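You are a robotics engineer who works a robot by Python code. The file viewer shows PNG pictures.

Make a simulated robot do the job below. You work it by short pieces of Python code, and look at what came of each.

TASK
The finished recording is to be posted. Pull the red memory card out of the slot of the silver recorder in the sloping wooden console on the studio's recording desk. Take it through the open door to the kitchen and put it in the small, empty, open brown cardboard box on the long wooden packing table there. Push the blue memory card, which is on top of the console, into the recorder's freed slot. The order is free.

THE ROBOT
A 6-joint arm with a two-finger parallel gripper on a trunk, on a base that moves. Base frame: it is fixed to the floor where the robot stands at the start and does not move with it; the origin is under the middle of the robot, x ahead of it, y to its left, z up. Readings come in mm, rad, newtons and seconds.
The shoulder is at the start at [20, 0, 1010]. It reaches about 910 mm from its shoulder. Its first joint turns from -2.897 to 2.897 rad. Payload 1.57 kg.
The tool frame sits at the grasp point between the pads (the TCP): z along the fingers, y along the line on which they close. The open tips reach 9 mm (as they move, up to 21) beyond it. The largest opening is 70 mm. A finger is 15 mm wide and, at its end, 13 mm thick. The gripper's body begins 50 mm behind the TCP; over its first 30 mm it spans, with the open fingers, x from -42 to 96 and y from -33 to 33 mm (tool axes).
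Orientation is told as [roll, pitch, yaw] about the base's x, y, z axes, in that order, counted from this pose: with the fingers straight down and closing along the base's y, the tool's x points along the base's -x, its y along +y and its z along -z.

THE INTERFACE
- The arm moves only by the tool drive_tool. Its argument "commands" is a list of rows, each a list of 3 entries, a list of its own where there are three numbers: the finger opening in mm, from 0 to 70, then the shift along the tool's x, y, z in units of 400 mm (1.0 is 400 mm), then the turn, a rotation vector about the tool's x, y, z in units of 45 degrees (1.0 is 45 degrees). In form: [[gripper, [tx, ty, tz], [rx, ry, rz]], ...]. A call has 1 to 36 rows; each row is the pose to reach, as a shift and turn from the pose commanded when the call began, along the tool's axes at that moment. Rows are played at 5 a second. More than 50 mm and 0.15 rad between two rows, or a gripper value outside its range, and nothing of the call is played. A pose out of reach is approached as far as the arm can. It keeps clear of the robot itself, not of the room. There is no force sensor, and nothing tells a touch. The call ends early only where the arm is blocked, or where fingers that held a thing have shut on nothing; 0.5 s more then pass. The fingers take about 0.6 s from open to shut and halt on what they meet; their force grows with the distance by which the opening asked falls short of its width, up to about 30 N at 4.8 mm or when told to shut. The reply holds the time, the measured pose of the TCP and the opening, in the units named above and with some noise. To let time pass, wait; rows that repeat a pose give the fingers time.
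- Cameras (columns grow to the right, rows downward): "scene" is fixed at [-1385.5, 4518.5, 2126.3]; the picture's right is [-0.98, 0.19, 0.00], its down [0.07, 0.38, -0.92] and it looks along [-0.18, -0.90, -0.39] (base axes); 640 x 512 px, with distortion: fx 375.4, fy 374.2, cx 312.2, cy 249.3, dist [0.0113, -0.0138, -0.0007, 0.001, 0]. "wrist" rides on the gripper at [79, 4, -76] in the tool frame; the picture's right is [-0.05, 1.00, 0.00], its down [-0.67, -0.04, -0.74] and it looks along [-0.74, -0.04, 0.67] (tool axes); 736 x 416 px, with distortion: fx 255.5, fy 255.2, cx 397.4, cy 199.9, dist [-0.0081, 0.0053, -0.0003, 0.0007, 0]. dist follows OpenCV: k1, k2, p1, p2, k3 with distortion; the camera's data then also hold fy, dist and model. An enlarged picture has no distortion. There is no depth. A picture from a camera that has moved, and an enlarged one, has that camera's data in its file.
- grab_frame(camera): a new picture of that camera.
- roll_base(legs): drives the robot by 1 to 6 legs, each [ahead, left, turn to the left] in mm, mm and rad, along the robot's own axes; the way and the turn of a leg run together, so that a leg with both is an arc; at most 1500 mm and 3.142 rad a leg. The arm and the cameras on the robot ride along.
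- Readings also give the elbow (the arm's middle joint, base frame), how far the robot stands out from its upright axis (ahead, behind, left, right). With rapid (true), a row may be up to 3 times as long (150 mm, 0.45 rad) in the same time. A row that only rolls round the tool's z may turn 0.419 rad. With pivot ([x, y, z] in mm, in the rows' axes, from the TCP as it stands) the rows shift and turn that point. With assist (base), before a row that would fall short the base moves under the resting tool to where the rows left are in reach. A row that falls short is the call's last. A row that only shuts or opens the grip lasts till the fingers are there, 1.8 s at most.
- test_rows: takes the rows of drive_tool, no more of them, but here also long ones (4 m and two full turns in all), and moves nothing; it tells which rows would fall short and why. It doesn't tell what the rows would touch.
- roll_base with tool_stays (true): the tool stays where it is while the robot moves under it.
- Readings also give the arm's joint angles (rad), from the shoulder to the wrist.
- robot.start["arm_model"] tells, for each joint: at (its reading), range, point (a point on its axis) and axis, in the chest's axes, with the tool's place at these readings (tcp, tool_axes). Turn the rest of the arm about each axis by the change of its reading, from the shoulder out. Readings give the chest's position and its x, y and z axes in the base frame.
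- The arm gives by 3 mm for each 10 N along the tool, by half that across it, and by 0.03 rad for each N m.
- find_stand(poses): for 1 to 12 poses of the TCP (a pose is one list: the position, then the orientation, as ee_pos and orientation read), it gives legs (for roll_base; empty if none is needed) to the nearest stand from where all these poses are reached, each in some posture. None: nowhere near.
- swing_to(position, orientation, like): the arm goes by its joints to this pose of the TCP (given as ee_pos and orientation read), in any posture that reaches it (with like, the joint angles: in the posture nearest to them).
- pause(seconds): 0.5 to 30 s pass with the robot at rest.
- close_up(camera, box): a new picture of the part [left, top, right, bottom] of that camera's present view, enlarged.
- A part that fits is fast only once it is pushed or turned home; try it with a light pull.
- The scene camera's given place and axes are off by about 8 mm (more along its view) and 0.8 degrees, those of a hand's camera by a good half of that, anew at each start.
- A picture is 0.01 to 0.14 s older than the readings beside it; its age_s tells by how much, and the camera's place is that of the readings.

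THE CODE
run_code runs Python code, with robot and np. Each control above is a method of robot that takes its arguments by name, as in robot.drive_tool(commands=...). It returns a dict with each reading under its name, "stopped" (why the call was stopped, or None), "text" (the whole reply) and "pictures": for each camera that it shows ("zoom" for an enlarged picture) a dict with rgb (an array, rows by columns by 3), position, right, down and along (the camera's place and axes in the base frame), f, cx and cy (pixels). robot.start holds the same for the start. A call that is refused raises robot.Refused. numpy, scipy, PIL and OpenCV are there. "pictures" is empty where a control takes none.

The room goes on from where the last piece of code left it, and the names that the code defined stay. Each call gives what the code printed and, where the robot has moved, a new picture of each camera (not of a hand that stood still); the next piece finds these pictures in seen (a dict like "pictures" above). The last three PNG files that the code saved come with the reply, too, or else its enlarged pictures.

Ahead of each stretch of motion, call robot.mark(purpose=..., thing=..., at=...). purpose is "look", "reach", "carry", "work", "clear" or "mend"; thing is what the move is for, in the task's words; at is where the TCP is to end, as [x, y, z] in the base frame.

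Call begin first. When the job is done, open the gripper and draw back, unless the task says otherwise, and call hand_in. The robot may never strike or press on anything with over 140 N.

Request:
begin()

```text
The code runs in /workdir/runs/start0.
time: 0.0
ee_pos: [169.1, -364.9, 1291.1]
orientation: [0.001, 0.0, 0.0]
finger_gap: 69.6
joint angles: [1.183, 0.038, 0.0, 1.318, 0.0, 1.785, -1.183]
elbow: [39.2, -45.3, 1369.2]
robot x, y, heading: [-0.8, 0.8, -0.003]
stands out: [326.0, 326.0, 285.0, 418.0]
chest position: [0.6, -0.6, 1008.9]
chest axes: [[1.0, 0.0, -0.0004], [0.0, 1.0, 0.0004], [0.0004, -0.0004, 1.0]]
at 0 s; pictures: scene, wrist
```

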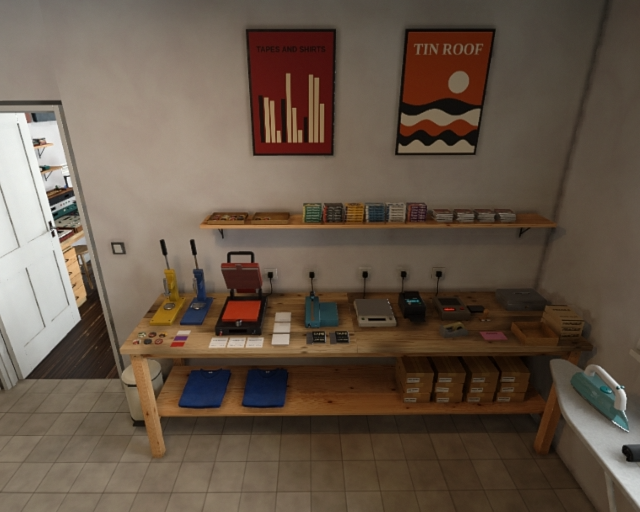

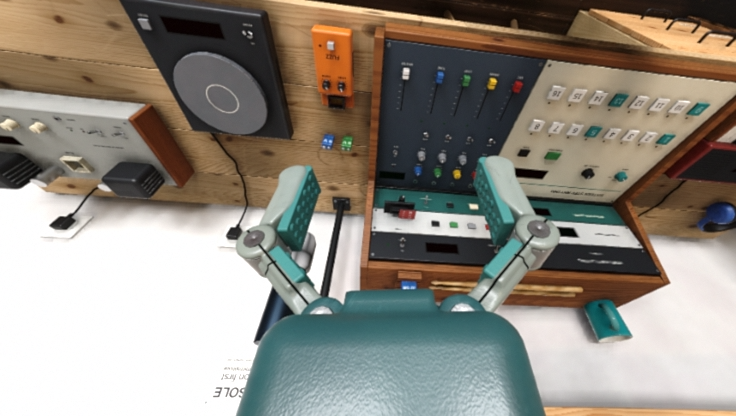

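```python
import json
for k,v in robot.start.items():
    if k!='pictures': print(k, v)
for c,p in robot.start['pictures'].items():
    print(c,{k:(v if k!='rgb' else v.shape) for k,v in p.items()})
print([m for m in dir(robot) if not m.startswith('_')])
r=robot.close_up(camera='wrist',box=[350,170,500,310])
print(r['text'])
r2=robot.close_up(camera='scene',box=[430,260,620,380])
r3=robot.close_up(camera='scene',box=[0,80,200,420])
```

```text
stopped None
text time: 0.0
ee_pos: [169.1, -364.9, 1291.1]
orientation: [0.001, 0.0, 0.0]
finger_gap: 69.6
joint angles: [1.183, 0.038, 0.0, 1.318, 0.0, 1.785, -1.183]
elbow: [39.2, -45.3, 1369.2]
robot x, y, heading: [-0.8, 0.8, -0.003]
stands out: [326.0, 326.0, 285.0, 418.0]
chest position: [0.6, -0.6, 1008.9]
chest axes: [[1.0, 0.0, -0.0004], [0.0, 1.0, 0.0004], [0.0004, -0.0004, 1.0]]
time 0.0
ee_pos [169.1, -364.9, 1291.1]
orientation [0.001, 0.0, 0.0]
finger_gap 69.6
joint angles [1.183, 0.038, 0.0, 1.318, 0.0, 1.785, -1.183]
elbow [39.2, -45.3, 1369.2]
robot x, y, heading [-0.8, 0.8, -0.003]
stands out [326.0, 326.0, 285.0, 418.0]
chest position [0.6, -0.6, 1008.9]
chest axes [[1.0, 0.0, -0.0004], [0.0, 1.0, 0.0004], [0.0004, -0.0004, 1.0]]
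arm_model {'at': [1.18368, 0.0384, 0.0, 1.31703, 0.0, 1.78617, -1.18368], 'range': [[-2.86234, 2.86234], [-1.46608, 2.05949], [0.0, 0.0], [0.03491, 2.56563], [-2.86234, 2.86234], [-2.00713, 2.00713], [-3.00197, 3.00197]], 'point': [[19.7, 0.3, -166.4], [19.6, 0.4, 1.1], [21.1, -3.4, 109.7], [39.1, -47.5, 361.6], [78.2, -143.5, 423.3], [167.9, -363.6, 475.4], [168.0, -363.6, 405.4]], 'axis': [[0.0004, -0.0004, -1.0], [0.926, 0.3776, 0.0002], [0.0, 0.0, 0.0], [0.926, 0.3776, 0.0002], [0.3687, -0.9045, 0.2143], [0.926, 0.3775, 0.0002], [0.0004, -0.0005, -1.0]], 'slides': [False, False, False, False, False, False, False], 'tcp': [168.0, -363.7, 284.3], 'tool_axes': [[-1.0, 0.0001, -0.0004], [0.0001, 1.0, -0.0005], [0.0004, -0.0005, -1.0]]}
scene {'position': array([-1385.5,  4518.5,  2126.3]), 'right': array([-0.9813,  0.1924,  0.    ]), 'down': array([ 0.0744,  0.3795, -0.9222]), 'along': array([-0.1775, -0.9049, -0.3867]), 'f': 375.4, 'cx': 312.2, 'cy': 249.3, 'fy': 374.2, 'dist': array([ 0.0113, -0.0138, -0.0007,  0.001 ,  0.    ]), 'model': 'radial', 'age_s': 0.094, 'rgb': (512, 640, 3)}
wrist {'position': array([  91.5, -361.1, 1369. ]), 'right': array([5.110e-02, 9.987e-01, 8.000e-04]), 'down': array([ 0.6671, -0.0348,  0.7441]), 'along': array([ 0.7432, -0.0375, -0.668 ]), 'f': 255.5, 'cx': 397.4, 'cy': 199.9, 'fy': 255.2, 'dist': array([-0.0081,  0.0053, -0.0003,  0.0007,  0.    ]), 'model': 'radial', 'age_s': 0.032, 'rgb': (416, 736, 3)}
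['Refused', 'start']
2.96 times; it has an f, cx and cy of its own
at 0 s; pictures: 002_zoom.png, 003_zoom.png, 004_zoom.png
```

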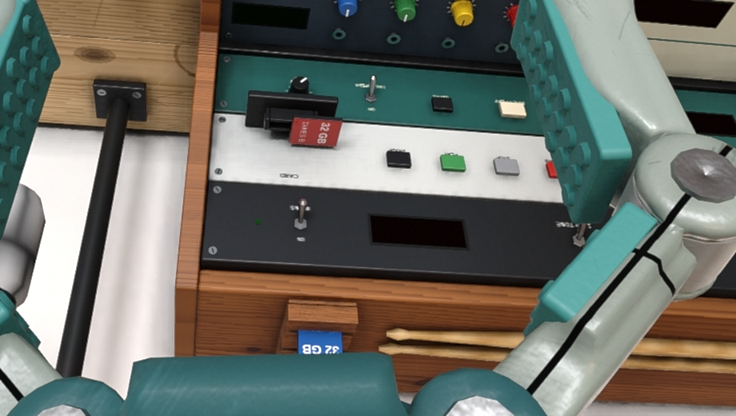

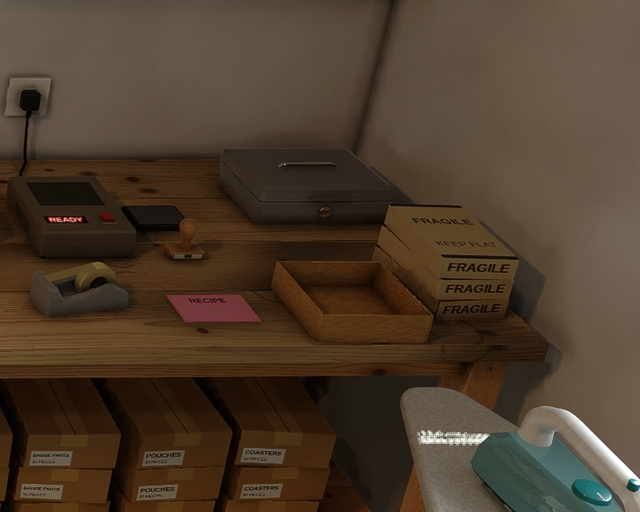

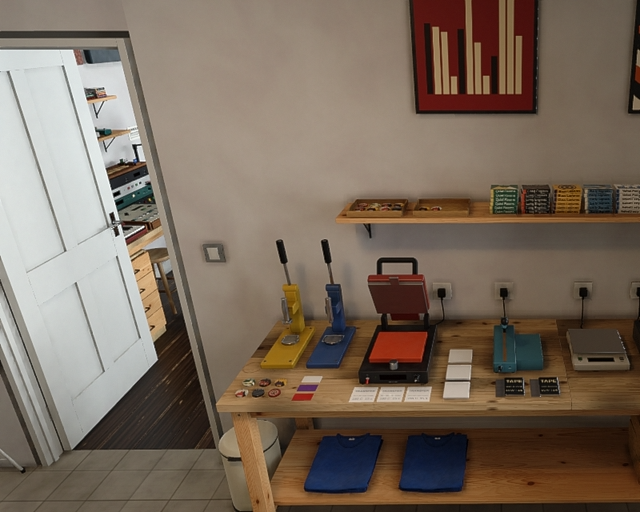

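```python
import cv2
from PIL import Image
from scipy.spatial.transform import Rotation as Rot
np.set_printoptions(precision=3,suppress=True,linewidth=150)
def save(img,name,rot=False,scale=1):
    im=np.array(img)
    if rot: im=im[::-1,::-1]
    if scale!=1: im=cv2.resize(im,None,fx=scale,fy=scale,interpolation=cv2.INTER_CUBIC)
    Image.fromarray(np.ascontiguousarray(im)).save(name)
def K(p): return np.array([[p['f'],0,p['cx']],[0,p.get('fy',p['f']),p['cy']],[0,0,1.]])
def D(p): return np.array(p.get('dist',np.zeros(5)),float)
def CR(p): return np.array([p['right'],p['down'],p['along']],float).T
def ray(p,u,v):
    x=cv2.undistortPoints(np.array([[[u,v]]],float),K(p),D(p))[0,0]
    d=CR(p)@np.array([x[0],x[1],1.]); return np.array(p['position'],float), d/np.linalg.norm(d)
def proj(p,X):
    X=np.atleast_2d(np.array(X,float)); Xc=(X-p['position'])@np.linalg.inv(CR(p)).T
    return cv2.projectPoints(Xc,np.zeros(3),np.zeros(3),K(p),D(p))[0][:,0]
def onplane(p,u,v,n,d):
    o,r=ray(p,u,v); n=np.array(n,float); return o+r*(d-n@o)/(n@r)
def onz(p,u,v,z): return onplane(p,u,v,[0,0,1],z)
def tri(obs):
    A=np.zeros((3,3));b=np.zeros(3);rs=[]
    for p,u,v in obs:
        o,d=ray(p,u,v);M=np.eye(3)-np.outer(d,d);A+=M;b+=M@o;rs.append((o,M))
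    X=np.linalg.solve(A,b); return X,[round(float(np.linalg.norm(M@(X-o))),2) for o,M in rs]
def zoom(cam,box):
    return robot.close_up(camera=cam,box=[float(b) for b in box])['pictures']['zoom']
W0=robot.start['pictures']['wrist']; S0=robot.start['pictures']['scene']
Z0a=zoom('wrist',[370,190,440,230])
Z0b=zoom('wrist',[375,255,445,295])
print({k:(v if k!='rgb' else v.shape) for k,v in Z0a.items()})
save(Z0a['rgb'],'a.png',scale=1.5);save(Z0b['rgb'],'b.png',scale=1.5);save(W0['rgb'],'c.png',rot=True,scale=2)
```

```text
{'position': array([  91.5, -361.1, 1369. ]), 'right': array([0.051, 0.999, 0.001]), 'down': array([ 0.667, -0.035,  0.744]), 'along': array([ 0.743, -0.037, -0.668]), 'f': 2655.3, 'cx': 288.9, 'cy': 102.5, 'age_s': 0.032, 'rgb': (416, 736, 3)}
at 0 s; pictures: a.png, b.png, c.png
```

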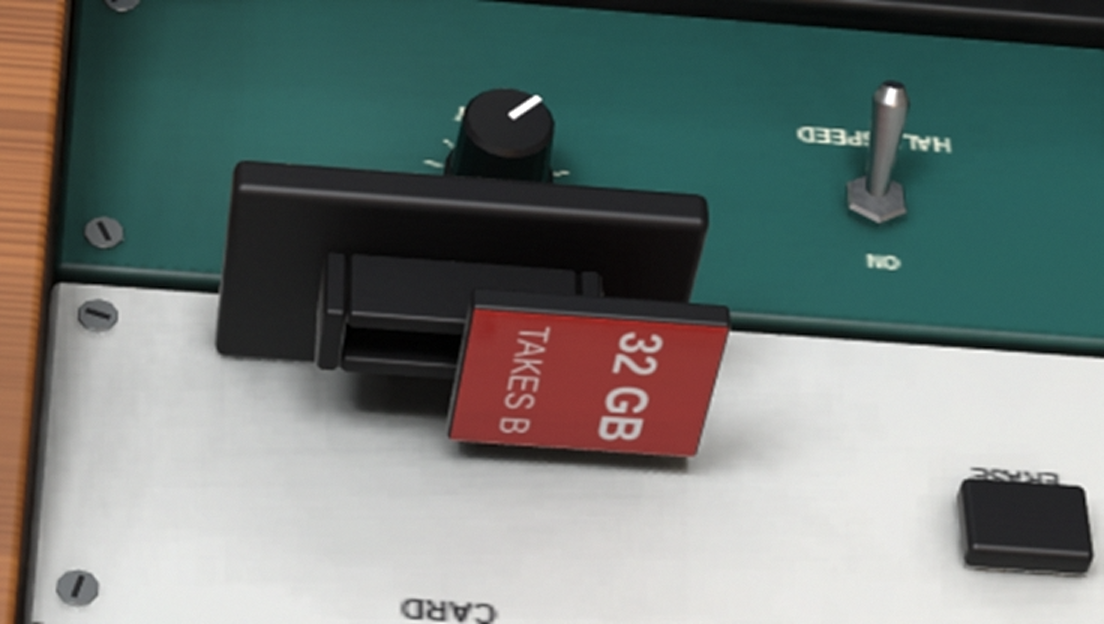

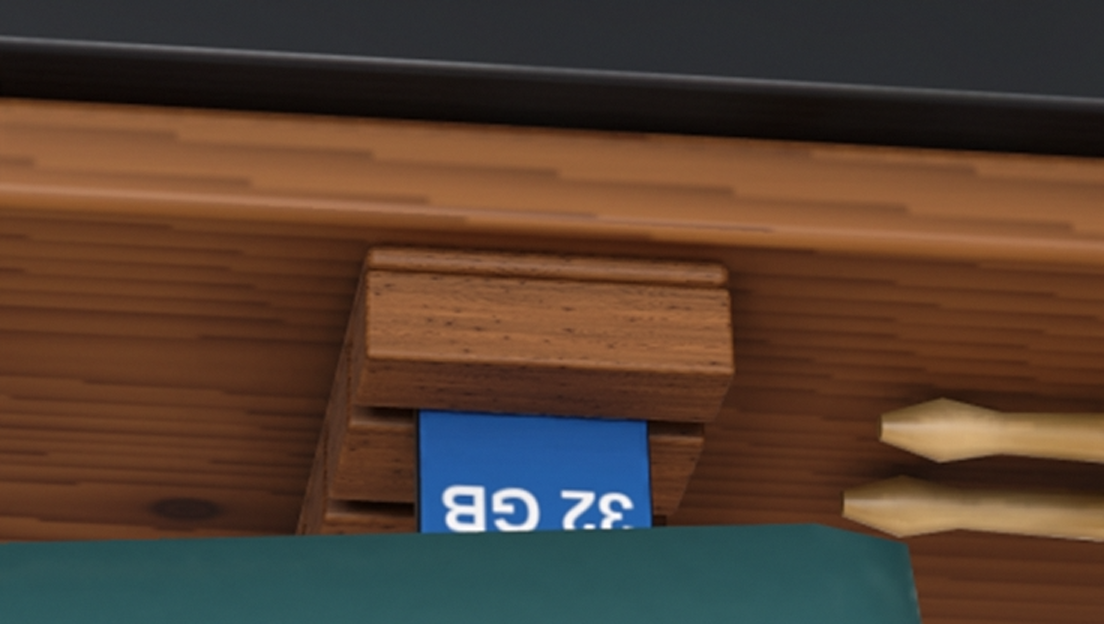

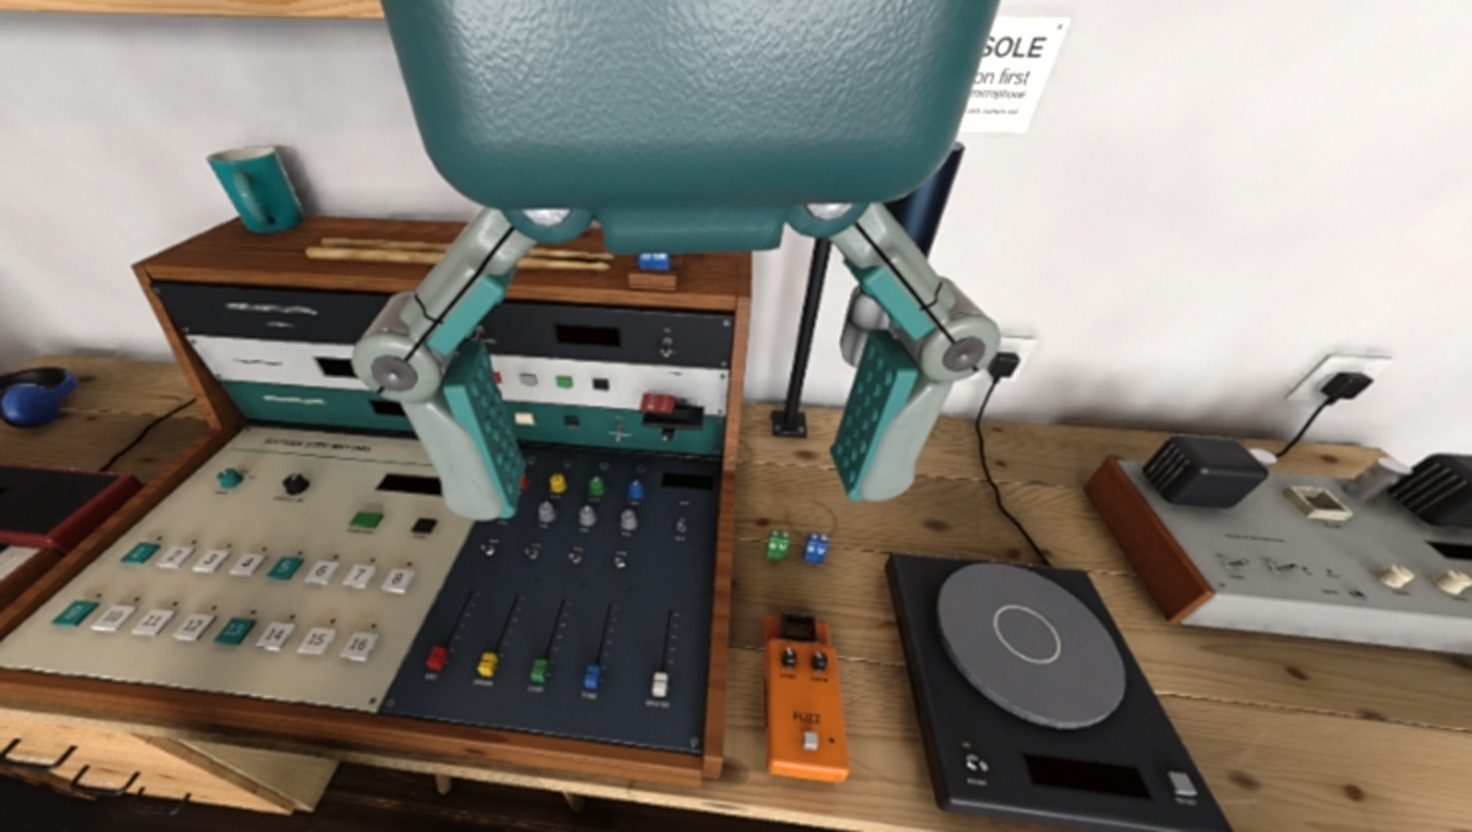

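```python
def gam(im,g=0.5): return (255*(np.array(im)/255.)**g).astype(np.uint8)
acc=np.mean([zoom('wrist',[378,192,424,224])['rgb'].astype(float) for i in range(4)],0)
save(gam(acc,0.5),'a.png',rot=True,scale=2)
z=zoom('wrist',[180,340,290,416]); save(z['rgb'],'b.png',rot=True)
z=zoom('wrist',[480,180,680,320]); save(z['rgb'],'c.png',rot=True,scale=1.5)
```

```text
at 0 s; pictures: a.png, b.png, c.png
```

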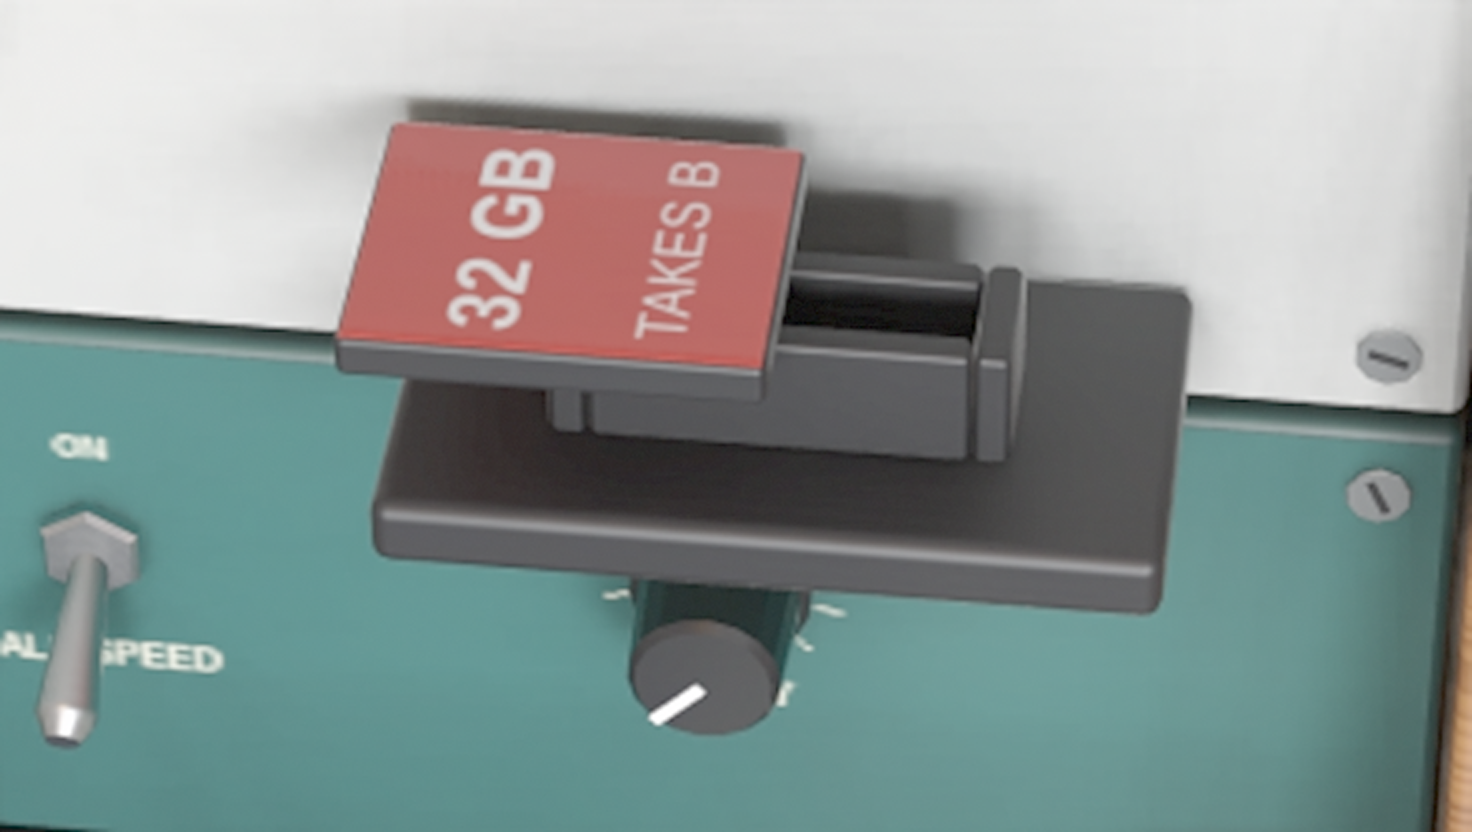

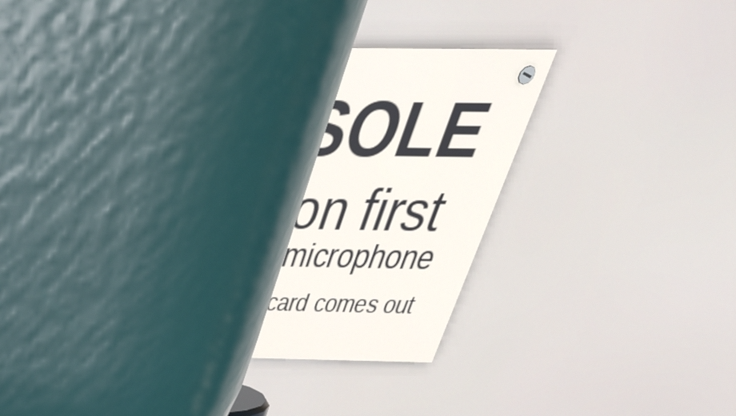

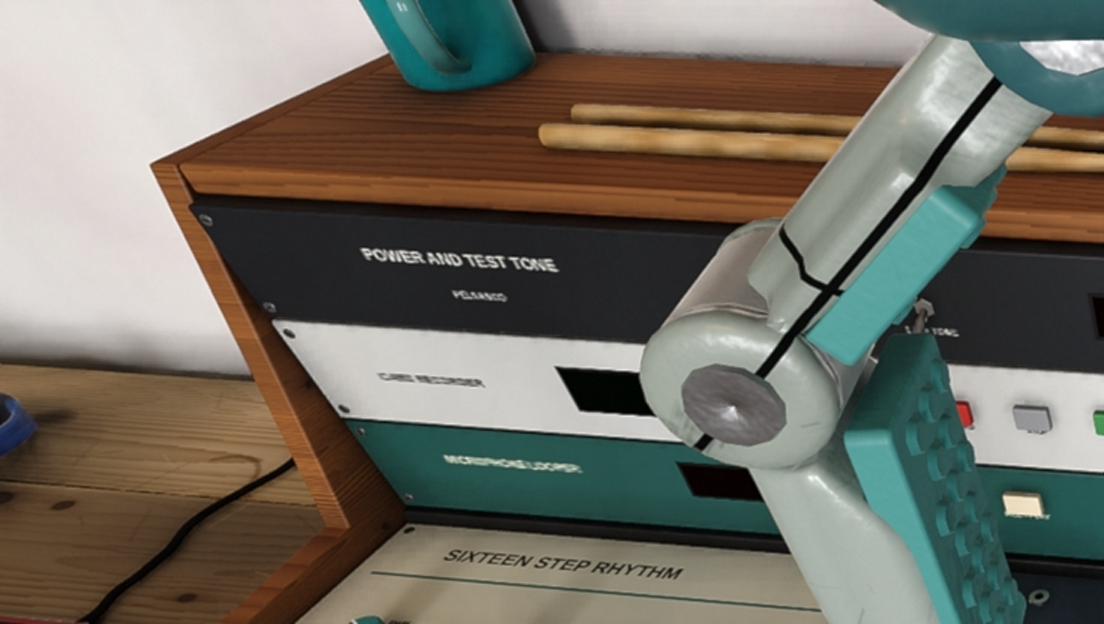

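```python
R0=np.diag([-1.,1,-1])
def Rof(o): return Rot.from_euler('xyz',o).as_matrix()@R0
def oof(R): return Rot.from_matrix(R@R0.T).as_euler('xyz')
ST={'p':np.array(robot.start['ee_pos'],float),'R':Rof(robot.start['orientation']),'g':70.,'last':robot.start}
def show(r):
    print({k:r[k] for k in ['stopped','time','ee_pos','orientation','finger_gap','joint angles','elbow','robot x, y, heading','stands out'] if k in r})
def plan(wps,step=38.,rstep=0.11,g=None,gspan=(0,1),ease=True):
    """wps: list of (pos, R); returns rows relative to commanded pose"""
    P=[ST['p']]+[np.array(w[0],float) for w in wps]; Rs=[ST['R']]+[w[1] for w in wps]
    L=[max(np.linalg.norm(P[i+1]-P[i])/step,np.linalg.norm(Rot.from_matrix(Rs[i].T@Rs[i+1]).as_rotvec())/rstep,1e-6) for i in range(len(wps))]
    T=sum(L); cum=np.r_[0,np.cumsum(L)]
    if ease and T>1.5:
        n=int(np.ceil(T+1)); w=np.ones(n); w[0]=w[-1]=0.5
    else:
        n=max(1,int(np.ceil(T))); w=np.ones(n)
    s=np.cumsum(w)/w.sum()*T
    rows=[]; g0=ST['g']; g1=g0 if g is None else g
    for si in s:
        i=min(np.searchsorted(cum,si-1e-9)-1,len(L)-1); i=max(i,0); a=min(1,(si-cum[i])/L[i])
        p=P[i]+(P[i+1]-P[i])*a
        R=Rs[i]@Rot.from_rotvec(a*Rot.from_matrix(Rs[i].T@Rs[i+1]).as_rotvec()).as_matrix()
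        gg=g1 if si/T>=gspan[0] else g0
        rows.append([float(gg),list(map(float,ST['R'].T@(p-ST['p'])/400)),list(map(float,Rot.from_matrix(ST['R'].T@R).as_rotvec()/(np.pi/4)))])
    return rows,P[-1],Rs[-1],g1
def move(wps,hold=0,**kw):
    rows,p,R,g=plan(wps,**kw); rows+= [rows[-1]]*hold
    r=robot.drive_tool(commands=rows); ST['last']=r
    if r['stopped']:
        ST['p']=np.array(r['ee_pos'],float);ST['R']=Rof(r['orientation']); print(r['text'])
    else: ST['p']=p;ST['R']=R
    ST['g']=g; show(r); return r
def test(wps,**kw):
    rows,*_=plan(wps,**kw); r=robot.test_rows(commands=rows); print(r['text']); return r
def RP(deg,yaw=0,roll=0): return Rof([np.radians(roll),-np.radians(deg),np.radians(yaw)])
g=robot.grab_frame(camera='wrist'); print(g['text'], list(g.keys()))
for i in range(4):
    q=robot.grab_frame(camera='wrist')['pictures']['wrist']; print(q['position'],q['along'],q['right'])
test([([290,-375,1170],RP(25))])
```

```text
taken ['stopped', 'text', 'taken', 'pictures']
[  91.5 -361.1 1369. ] [ 0.743 -0.037 -0.668] [0.051 0.999 0.001]
[  91.5 -361.1 1369. ] [ 0.743 -0.037 -0.668] [0.051 0.999 0.001]
[  91.5 -361.1 1369. ] [ 0.743 -0.037 -0.668] [0.051 0.999 0.001]
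[  91.5 -361.1 1369. ] [ 0.743 -0.037 -0.668] [0.051 0.999 0.001]
every row is in reach
at 0 s; pictures: scene, wrist
```

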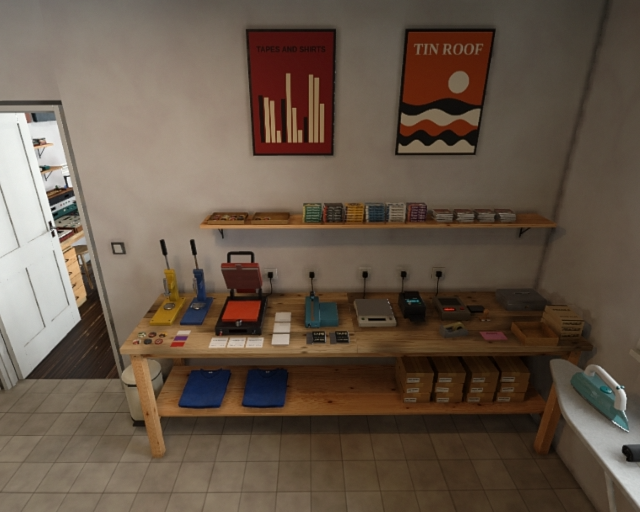

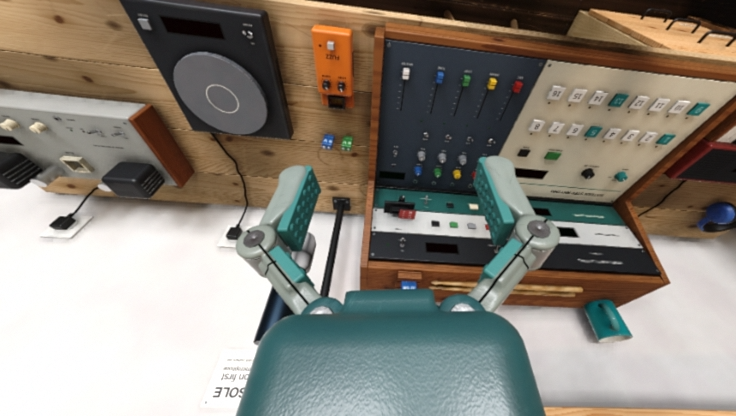

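```python
Z0c=zoom('wrist',[350,170,500,310])
Z0d=zoom('wrist',[340,180,463,250])
Z0e=zoom('wrist',[340,230,463,300])
Z0f=zoom('wrist',[360,120,483,190])
robot.mark(purpose='reach',thing='red memory card',at=[290,-375,1170])
r=move([([290,-375,1170],RP(25))])
print(r['pictures'].keys())
W1=robot.grab_frame(camera='wrist')['pictures']['wrist']
save(W1['rgb'],'c.png',rot=True,scale=2)
```

```text
{'stopped': None, 'time': 2.4, 'ee_pos': [290.9, -374.3, 1170.8], 'orientation': [-0.005, -0.431, 0.0], 'finger_gap': 69.6, 'joint angles': [1.101, 0.059, 0.0, 1.681, 0.407, 1.218, -1.208], 'elbow': [45.0, -53.0, 1366.4], 'robot x, y, heading': [-0.8, 0.8, -0.003], 'stands out': [326.0, 325.0, 285.0, 427.0]}
dict_keys([])
at 2 s; pictures: scene, wrist, c.png
```

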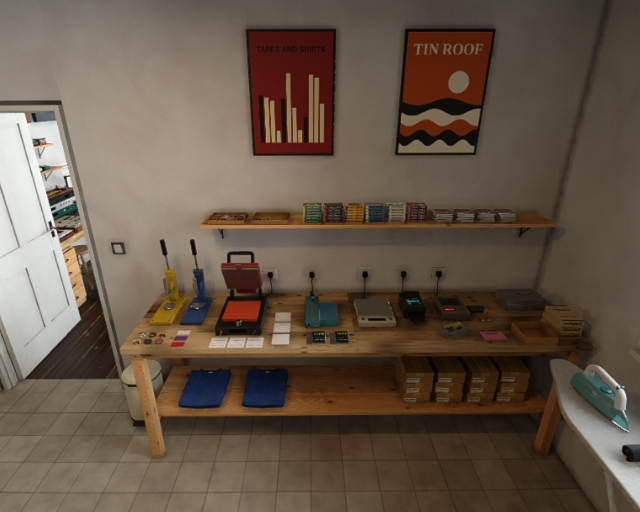

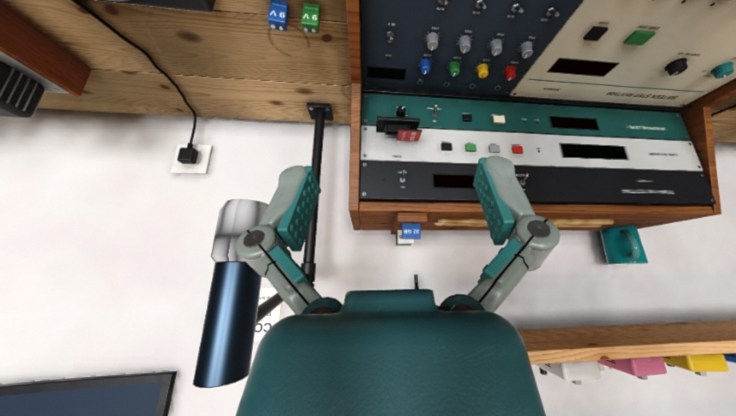

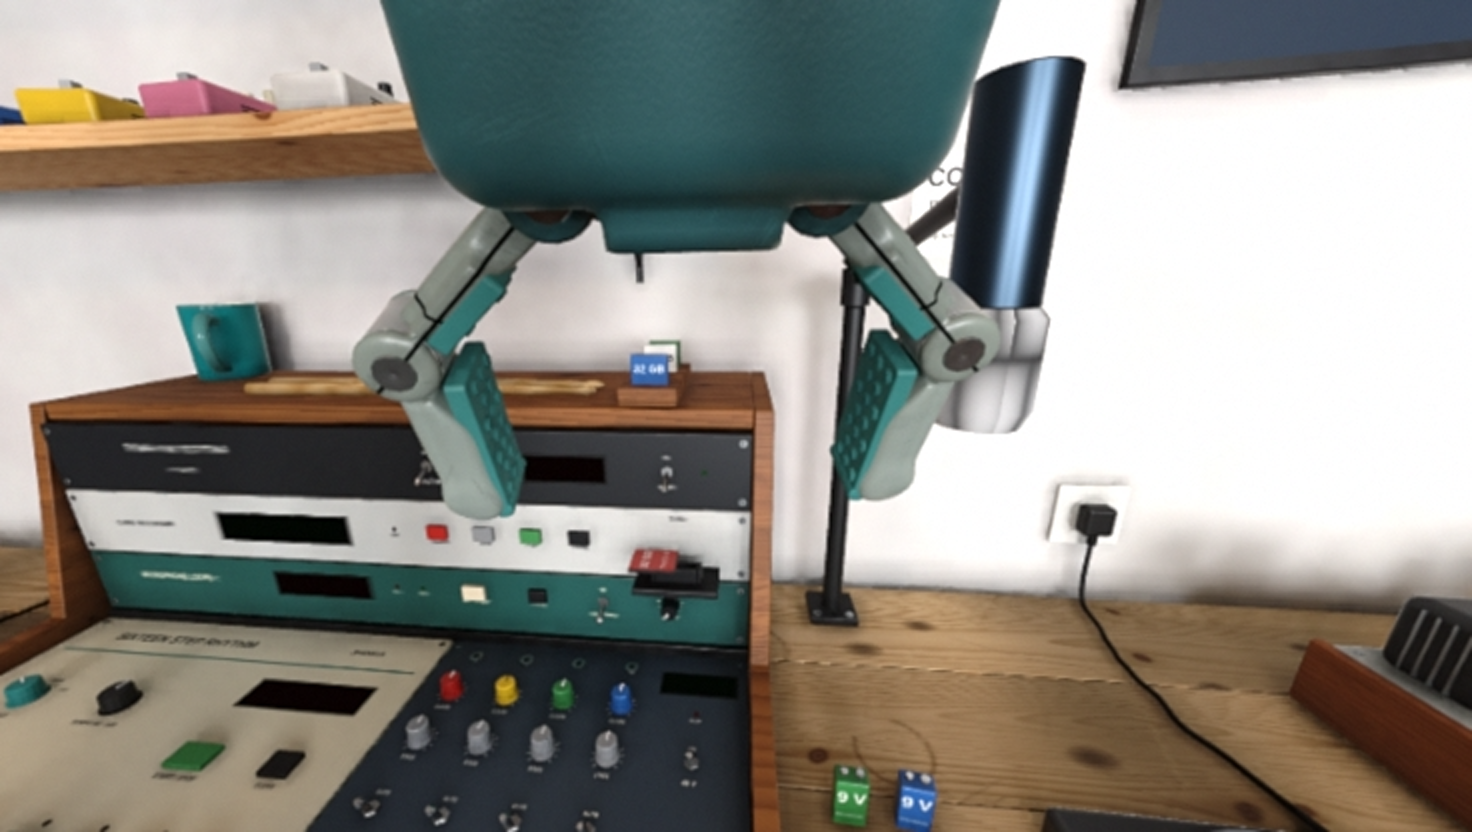

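```python
def zavg(box,n=3,cam='wrist'):
    zs=[zoom(cam,box) for i in range(n)]; z=dict(zs[0]); z['rgb']=np.mean([q['rgb'].astype(float) for q in zs],0).astype(np.uint8); return z
Z1a=zavg([365,105,436,145]); Z1b=zavg([375,210,446,250])
Z1c=zoom('wrist',[340,90,620,250])
Z1d=zoom('wrist',[345,90,468,160]);Z1e=zoom('wrist',[345,140,468,210]);Z1f=zoom('wrist',[345,190,468,260]);Z1g=zoom('wrist',[350,20,473,90])
save(gam(Z1a['rgb'],0.55),'a.png',rot=True,scale=2);save(Z1b['rgb'],'b.png',rot=True,scale=2);save(gam(Z0a['rgb'],0.55),'c.png',rot=True,scale=2)
```

```text
at 2 s; pictures: a.png, b.png, c.png
```

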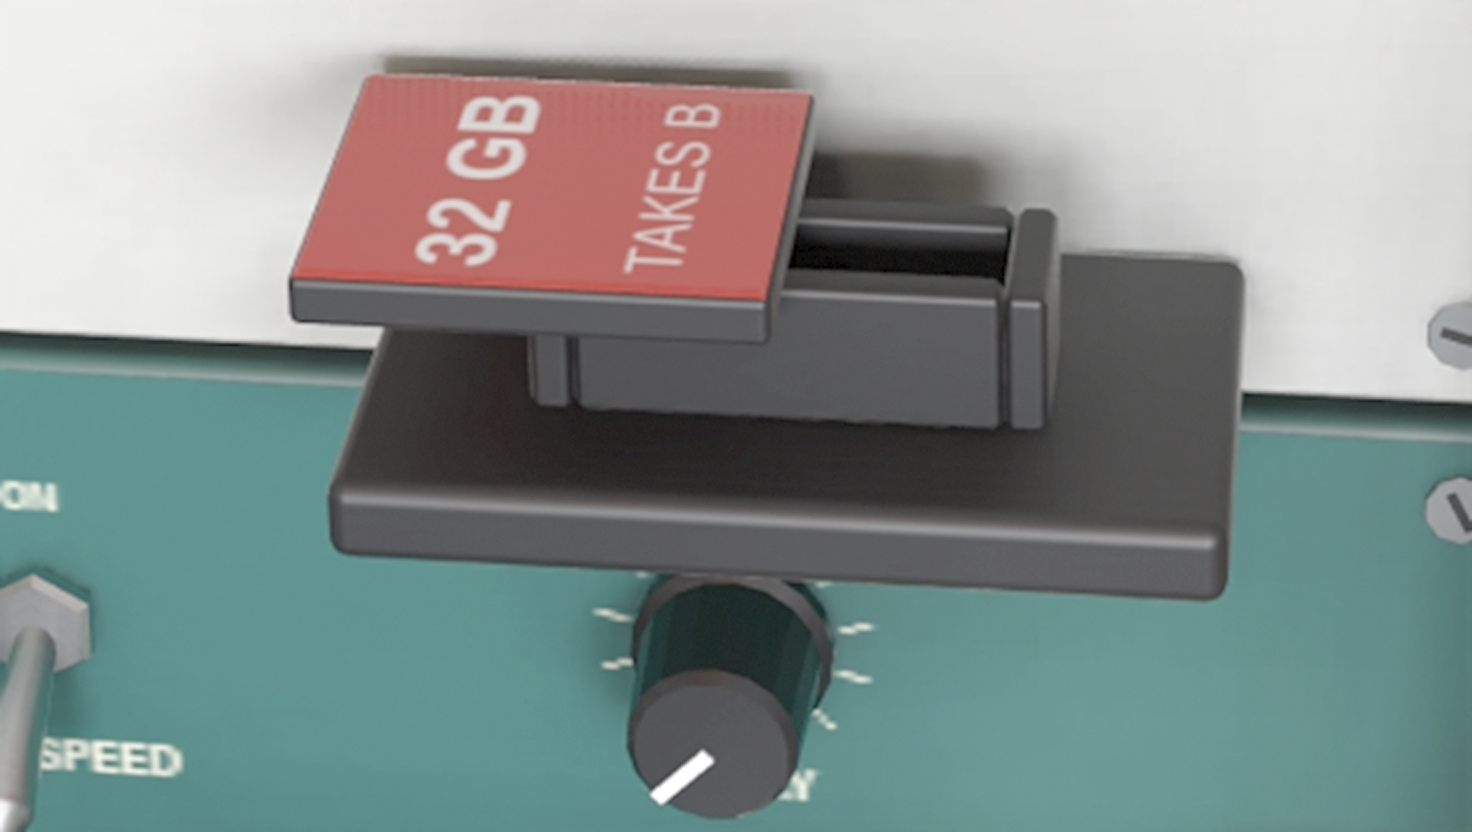

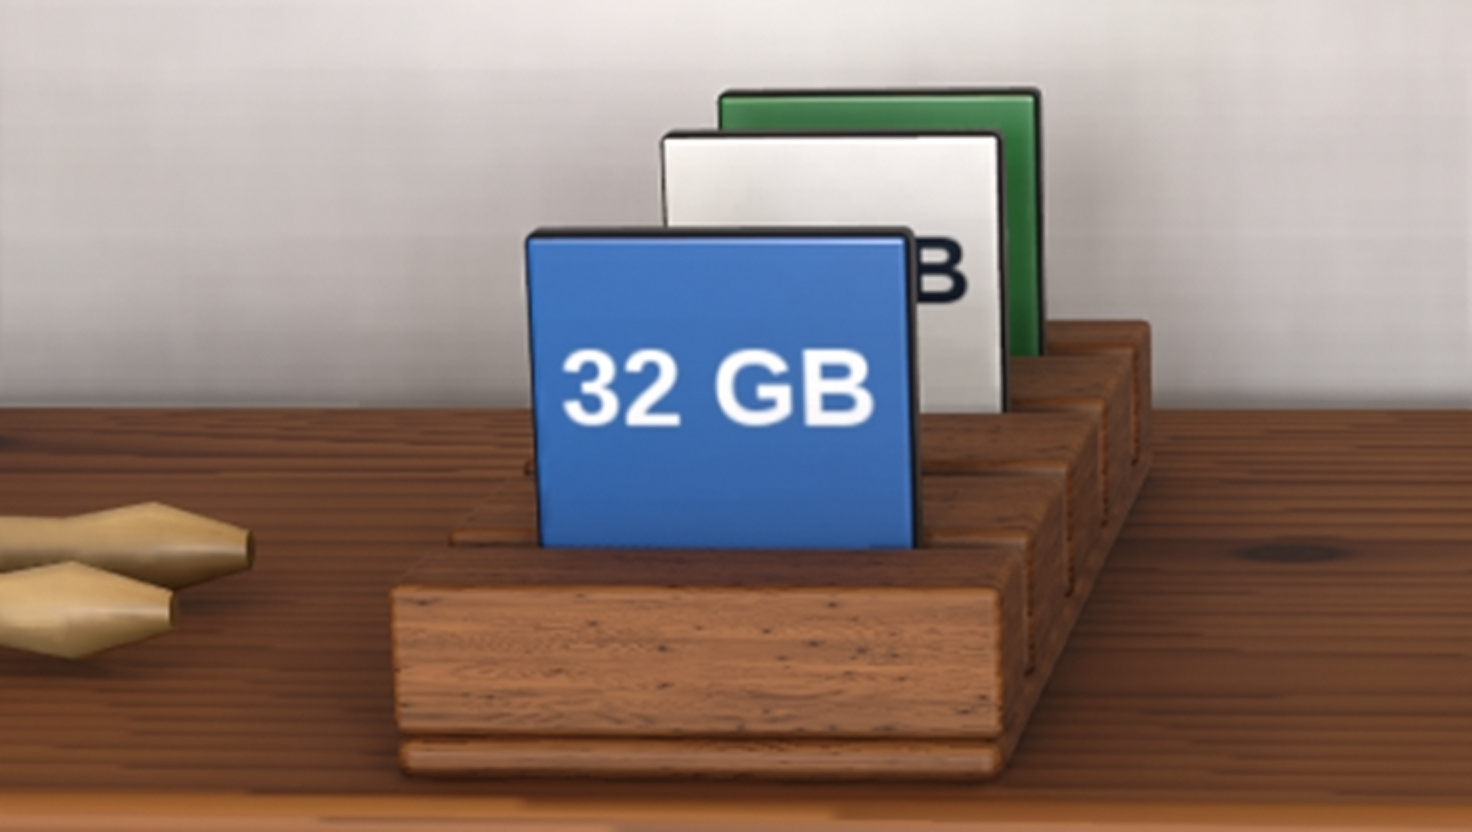

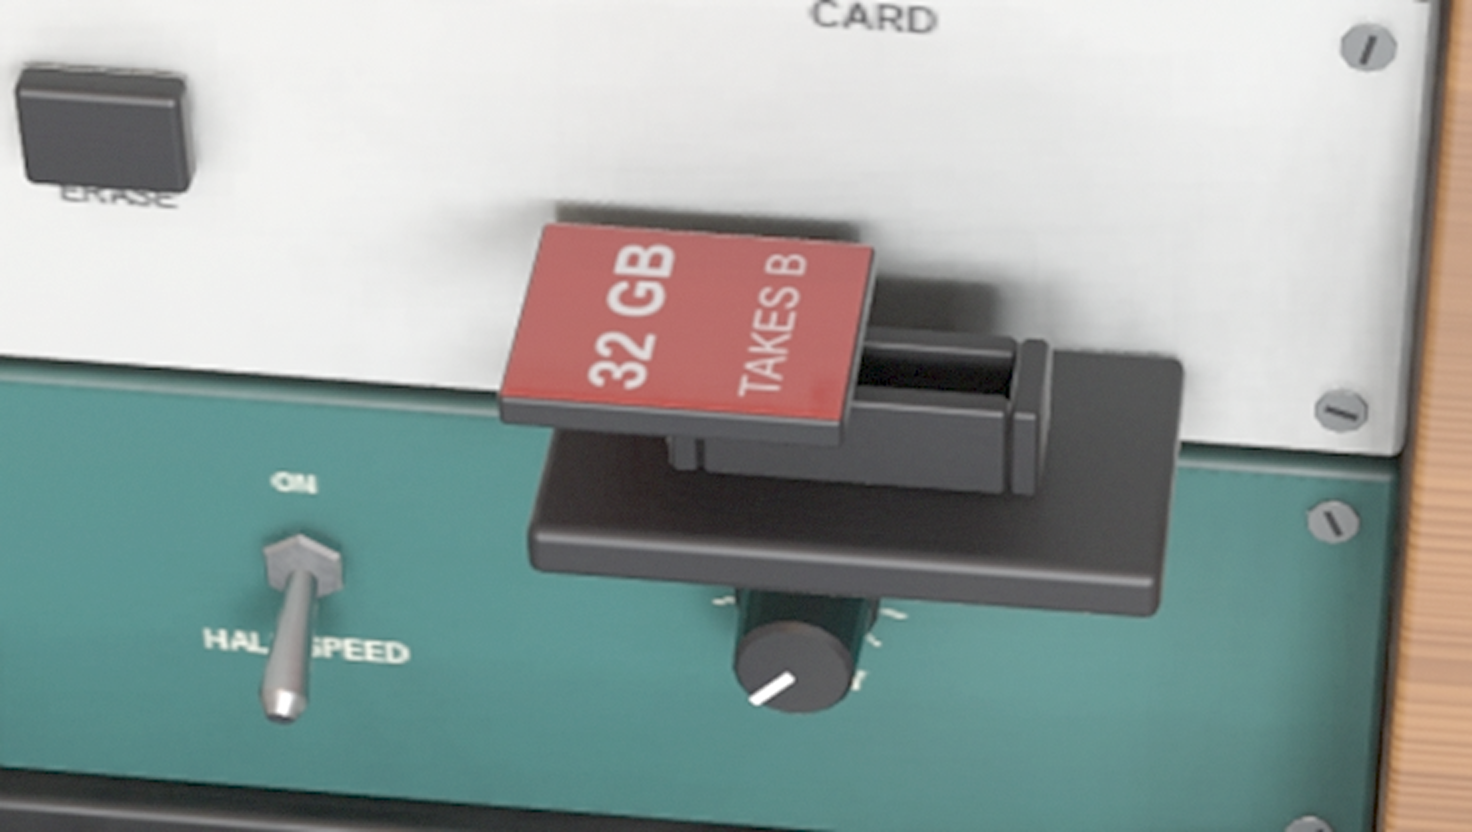

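```python
def U(p,x,y,s=2):
    h,w=p['rgb'].shape[:2]
    return (p,(w-1)-((x+.5)/s-.5),(h-1)-((y+.5)/s-.5))
pts={'cardBL':((545,224),(370,75)),'cardBR':((874,246),(812,94)),'cardFL':((500,396),(291,277)),'cardFR':((842,421),(769,300)),
'cardFRb':((841,444),(768,342)),'cardFLb':((501,420),(292,320)),
'slotFR':((1036,412),(1044,302)),'slotFRb':((1034,493),(1042,428)),'slotBR':((1048,340),(1055,211)),'slotFLb':((673,469),(536,405)),
'plateFLb':((533,568),(335,552)),'plateFRb':((1156,614),(1222,597)),'plateBR':((1180,361),(1240,264)),'screw1':((1341,410),(1463,335)),'screw2':((1333,521),(1460,510)),'knob':((793,677),(711,757))}
for k,(a,b) in pts.items():
    print(k,*tri([U(Z0a,*a),U(Z1a,*b)]))
def N(p,x,y,s=1.5): return (p,(x+.5)/s-.5,(y+.5)/s-.5)
for k,(a,b) in {'rackFLt':((733,372),(392,589)),'rackFRt':((367,357),(999,590)),'rackFLb':((727,267),(403,775)),'rackFRb':((369,249),(999,778))}.items():
    print(k,*tri([N(Z0b,*a),U(Z1b,*b)]))
for k,(a,b) in {'topFL':((133,264),(30,406)),'micbase':((771,436),(810,625)),'socket':((1003,364),(1096,519)),'bat':((778,546),(851,797)),'blueknob':((636,484),(622,692)),'topFR':((750,297),(773,411)),'micTop':((960,147),(1083,62)),'toggle':((667,343),(667,472))}.items():
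    print(k,*tri([U(W0,*a),U(W1,*b)]))
```

```text
cardBL [ 651.695 -344.71   939.309] [1.37, 1.37]
cardBR [ 641.97  -387.827  941.165] [1.35, 1.35]
cardFL [ 616.952 -338.645  938.682] [1.16, 1.16]
cardFR [ 606.692 -382.104  940.92 ] [1.38, 1.38]
cardFRb [ 609.682 -382.046  934.641] [1.36, 1.36]
cardFLb [ 619.774 -338.39   932.369] [1.11, 1.11]
slotFR [ 613.857 -407.478  935.161] [1.62, 1.62]
slotFRb [ 612.746 -407.256  922.501] [1.52, 1.52]
slotBR [ 625.733 -409.736  937.34 ] [1.52, 1.52]
slotFLb [ 623.966 -360.46   919.513] [1.31, 1.31]
plateFLb [ 618.393 -341.396  908.103] [1.12, 1.12]
plateFRb [ 596.5   -421.978  915.134] [1.61, 1.61]
plateBR [ 636.194 -428.505  924.39 ] [1.74, 1.74]
screw1 [ 631.992 -449.757  918.339] [1.71, 1.71]
screw2 [ 632.286 -449.863  898.548] [1.77, 1.77]
knob [ 637.275 -376.213  869.563] [1.49, 1.49]
rackFLt [ 674.147 -333.683 1102.064] [0.95, 0.95]
rackFRt [ 664.319 -389.774 1102.683] [1.12, 1.12]
rackFLb [ 676.803 -333.5   1083.48 ] [1.07, 1.07]
rackFRb [ 664.831 -389.468 1084.738] [1.14, 1.14]
topFL [ 791.193  338.975 1075.064] [2.66, 2.66]
micbase [ 724.755 -557.851  778.513] [2.05, 2.05]
socket [ 735.436 -914.958  906.959] [1.41, 1.41]
bat [ 469.614 -510.934  824.33 ] [0.87, 0.87]
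blueknob [ 618.653 -327.599  789.153] [0.54, 0.54]
topFR [ 640.396 -478.62  1083.472] [1.75, 1.75]
micTop [ 430.203 -554.194 1289.669] [1.26, 1.26]
toggle [ 631.373 -379.194 1029.497] [1.44, 1.44]
at 2 s; pictures: none, as the robot has not moved
```

```python
F1a=zavg([235,150,358,260]);F1b=zavg([450,145,573,255])
def toolpose(r): return np.array(r['ee_pos'],float),Rof(r['orientation'])
T1=toolpose(r); T0=toolpose(robot.start)
for W,T in((W0,T0),(W1,T1)):
    print(T[1].T@(W['position']-T[0]),'\n',np.round(T[1].T@CR(W),4).tolist())
def draw(p,X,img=None,col=(255,0,0),s=2,line=False,closed=True):
    if img is None: img=cv2.resize(np.ascontiguousarray(p['rgb']),None,fx=s,fy=s,interpolation=cv2.INTER_CUBIC)
    uv=(proj(p,X)+.5)*s-.5
    if line: cv2.polylines(img,[np.round(uv*16).astype(np.int32)],closed,col,1,cv2.LINE_AA,4)
    else:
        for u,v in uv: cv2.circle(img,(int(round(u)),int(round(v))),4,col,1,cv2.LINE_AA)
    return img
for F,sg,n in((F1a,-1,'a.png'),(F1b,1,'b.png')):
    X=np.array([[7.5,sg*34.8,9],[-7.5,sg*34.8,9],[-7.5,sg*34.8,-25],[7.5,sg*34.8,-25]])@T1[1].T+T1[0]
    save(draw(F,X,line=True),n,rot=True)
```

```text
[ 77.6     3.878 -77.896] 
 [[-0.0511, -0.6671, -0.7432], [0.9987, -0.0341, -0.0382], [0.0002, -0.7441, 0.668]]
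[ 78.862   3.62  -76.016] 
 [[-0.0506, -0.6663, -0.7439], [0.9988, -0.0336, -0.0378], [0.0, -0.7449, 0.6672]]
at 2 s; pictures: a.png, b.png
```

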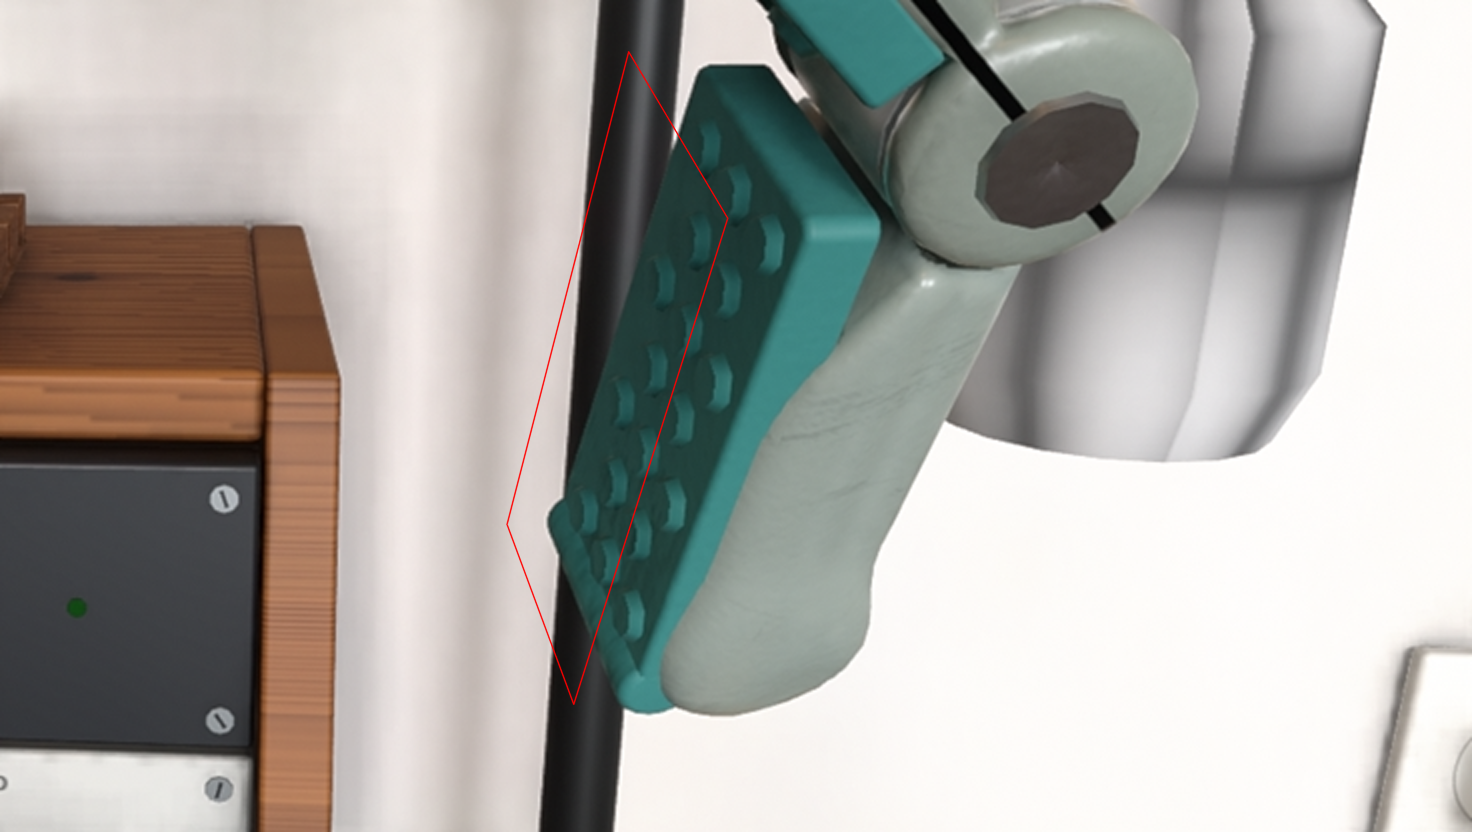

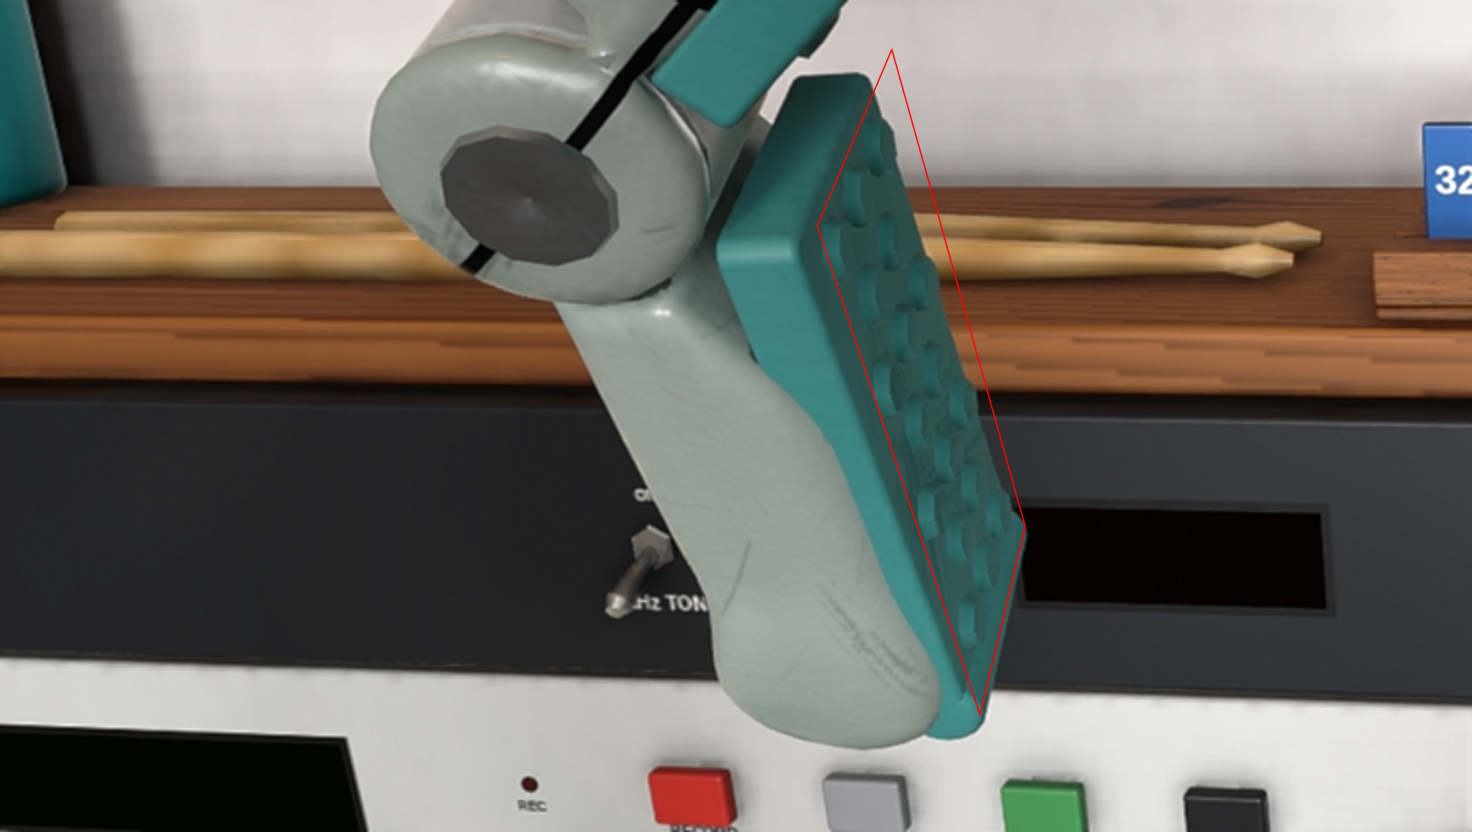

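```python
print('mic', tri([U(W0,866,360),U(W1,985,430)]))
C=np.array([624.3,-385.1,936.]); psi=-11.5
def LM(psi):
    c,s=np.cos(np.radians(psi)),np.sin(np.radians(psi)); return np.array([[c,-s,0],[s,c,0],[0,0,1.]])
def L2B(a,b,h): return C+LM(psi)@np.array([a,b,h],float)
def B2L(X): return (np.array(X)-C)@LM(psi)
tgt=L2B(-60,21.4,80)
test([(tgt,RP(30,psi)),(L2B(-21,21.4,13),RP(30,psi))])
robot.mark(purpose='reach',thing='red memory card',at=list(map(float,tgt)))
r=move([(tgt,RP(30,psi))],g=54)
T2=toolpose(r)
W2=robot.grab_frame(camera='wrist')['pictures']['wrist']
print(T2[1].T@(W2['position']-T2[0]), ST['R'].T@(W2['position']-ST['p']))
save(W2['rgb'],'c.png',rot=True,scale=2)
```

```text
mic (array([ 436.449, -540.231, 1127.352]), [3.81, 3.81])
every row is in reach
{'stopped': None, 'time': 5.0, 'ee_pos': [567.8, -350.8, 1015.9], 'orientation': [0.003, -0.523, -0.201], 'finger_gap': 53.4, 'joint angles': [0.632, 0.548, 0.0, 1.456, 0.342, 0.684, -0.649], 'elbow': [198.7, -131.1, 1296.3], 'robot x, y, heading': [-0.8, 0.8, -0.003], 'stands out': [590.0, 325.0, 285.0, 395.0]}
[ 79.223   3.316 -76.948] [ 81.135   4.063 -78.02 ]
at 5 s; pictures: scene, wrist, c.png
```

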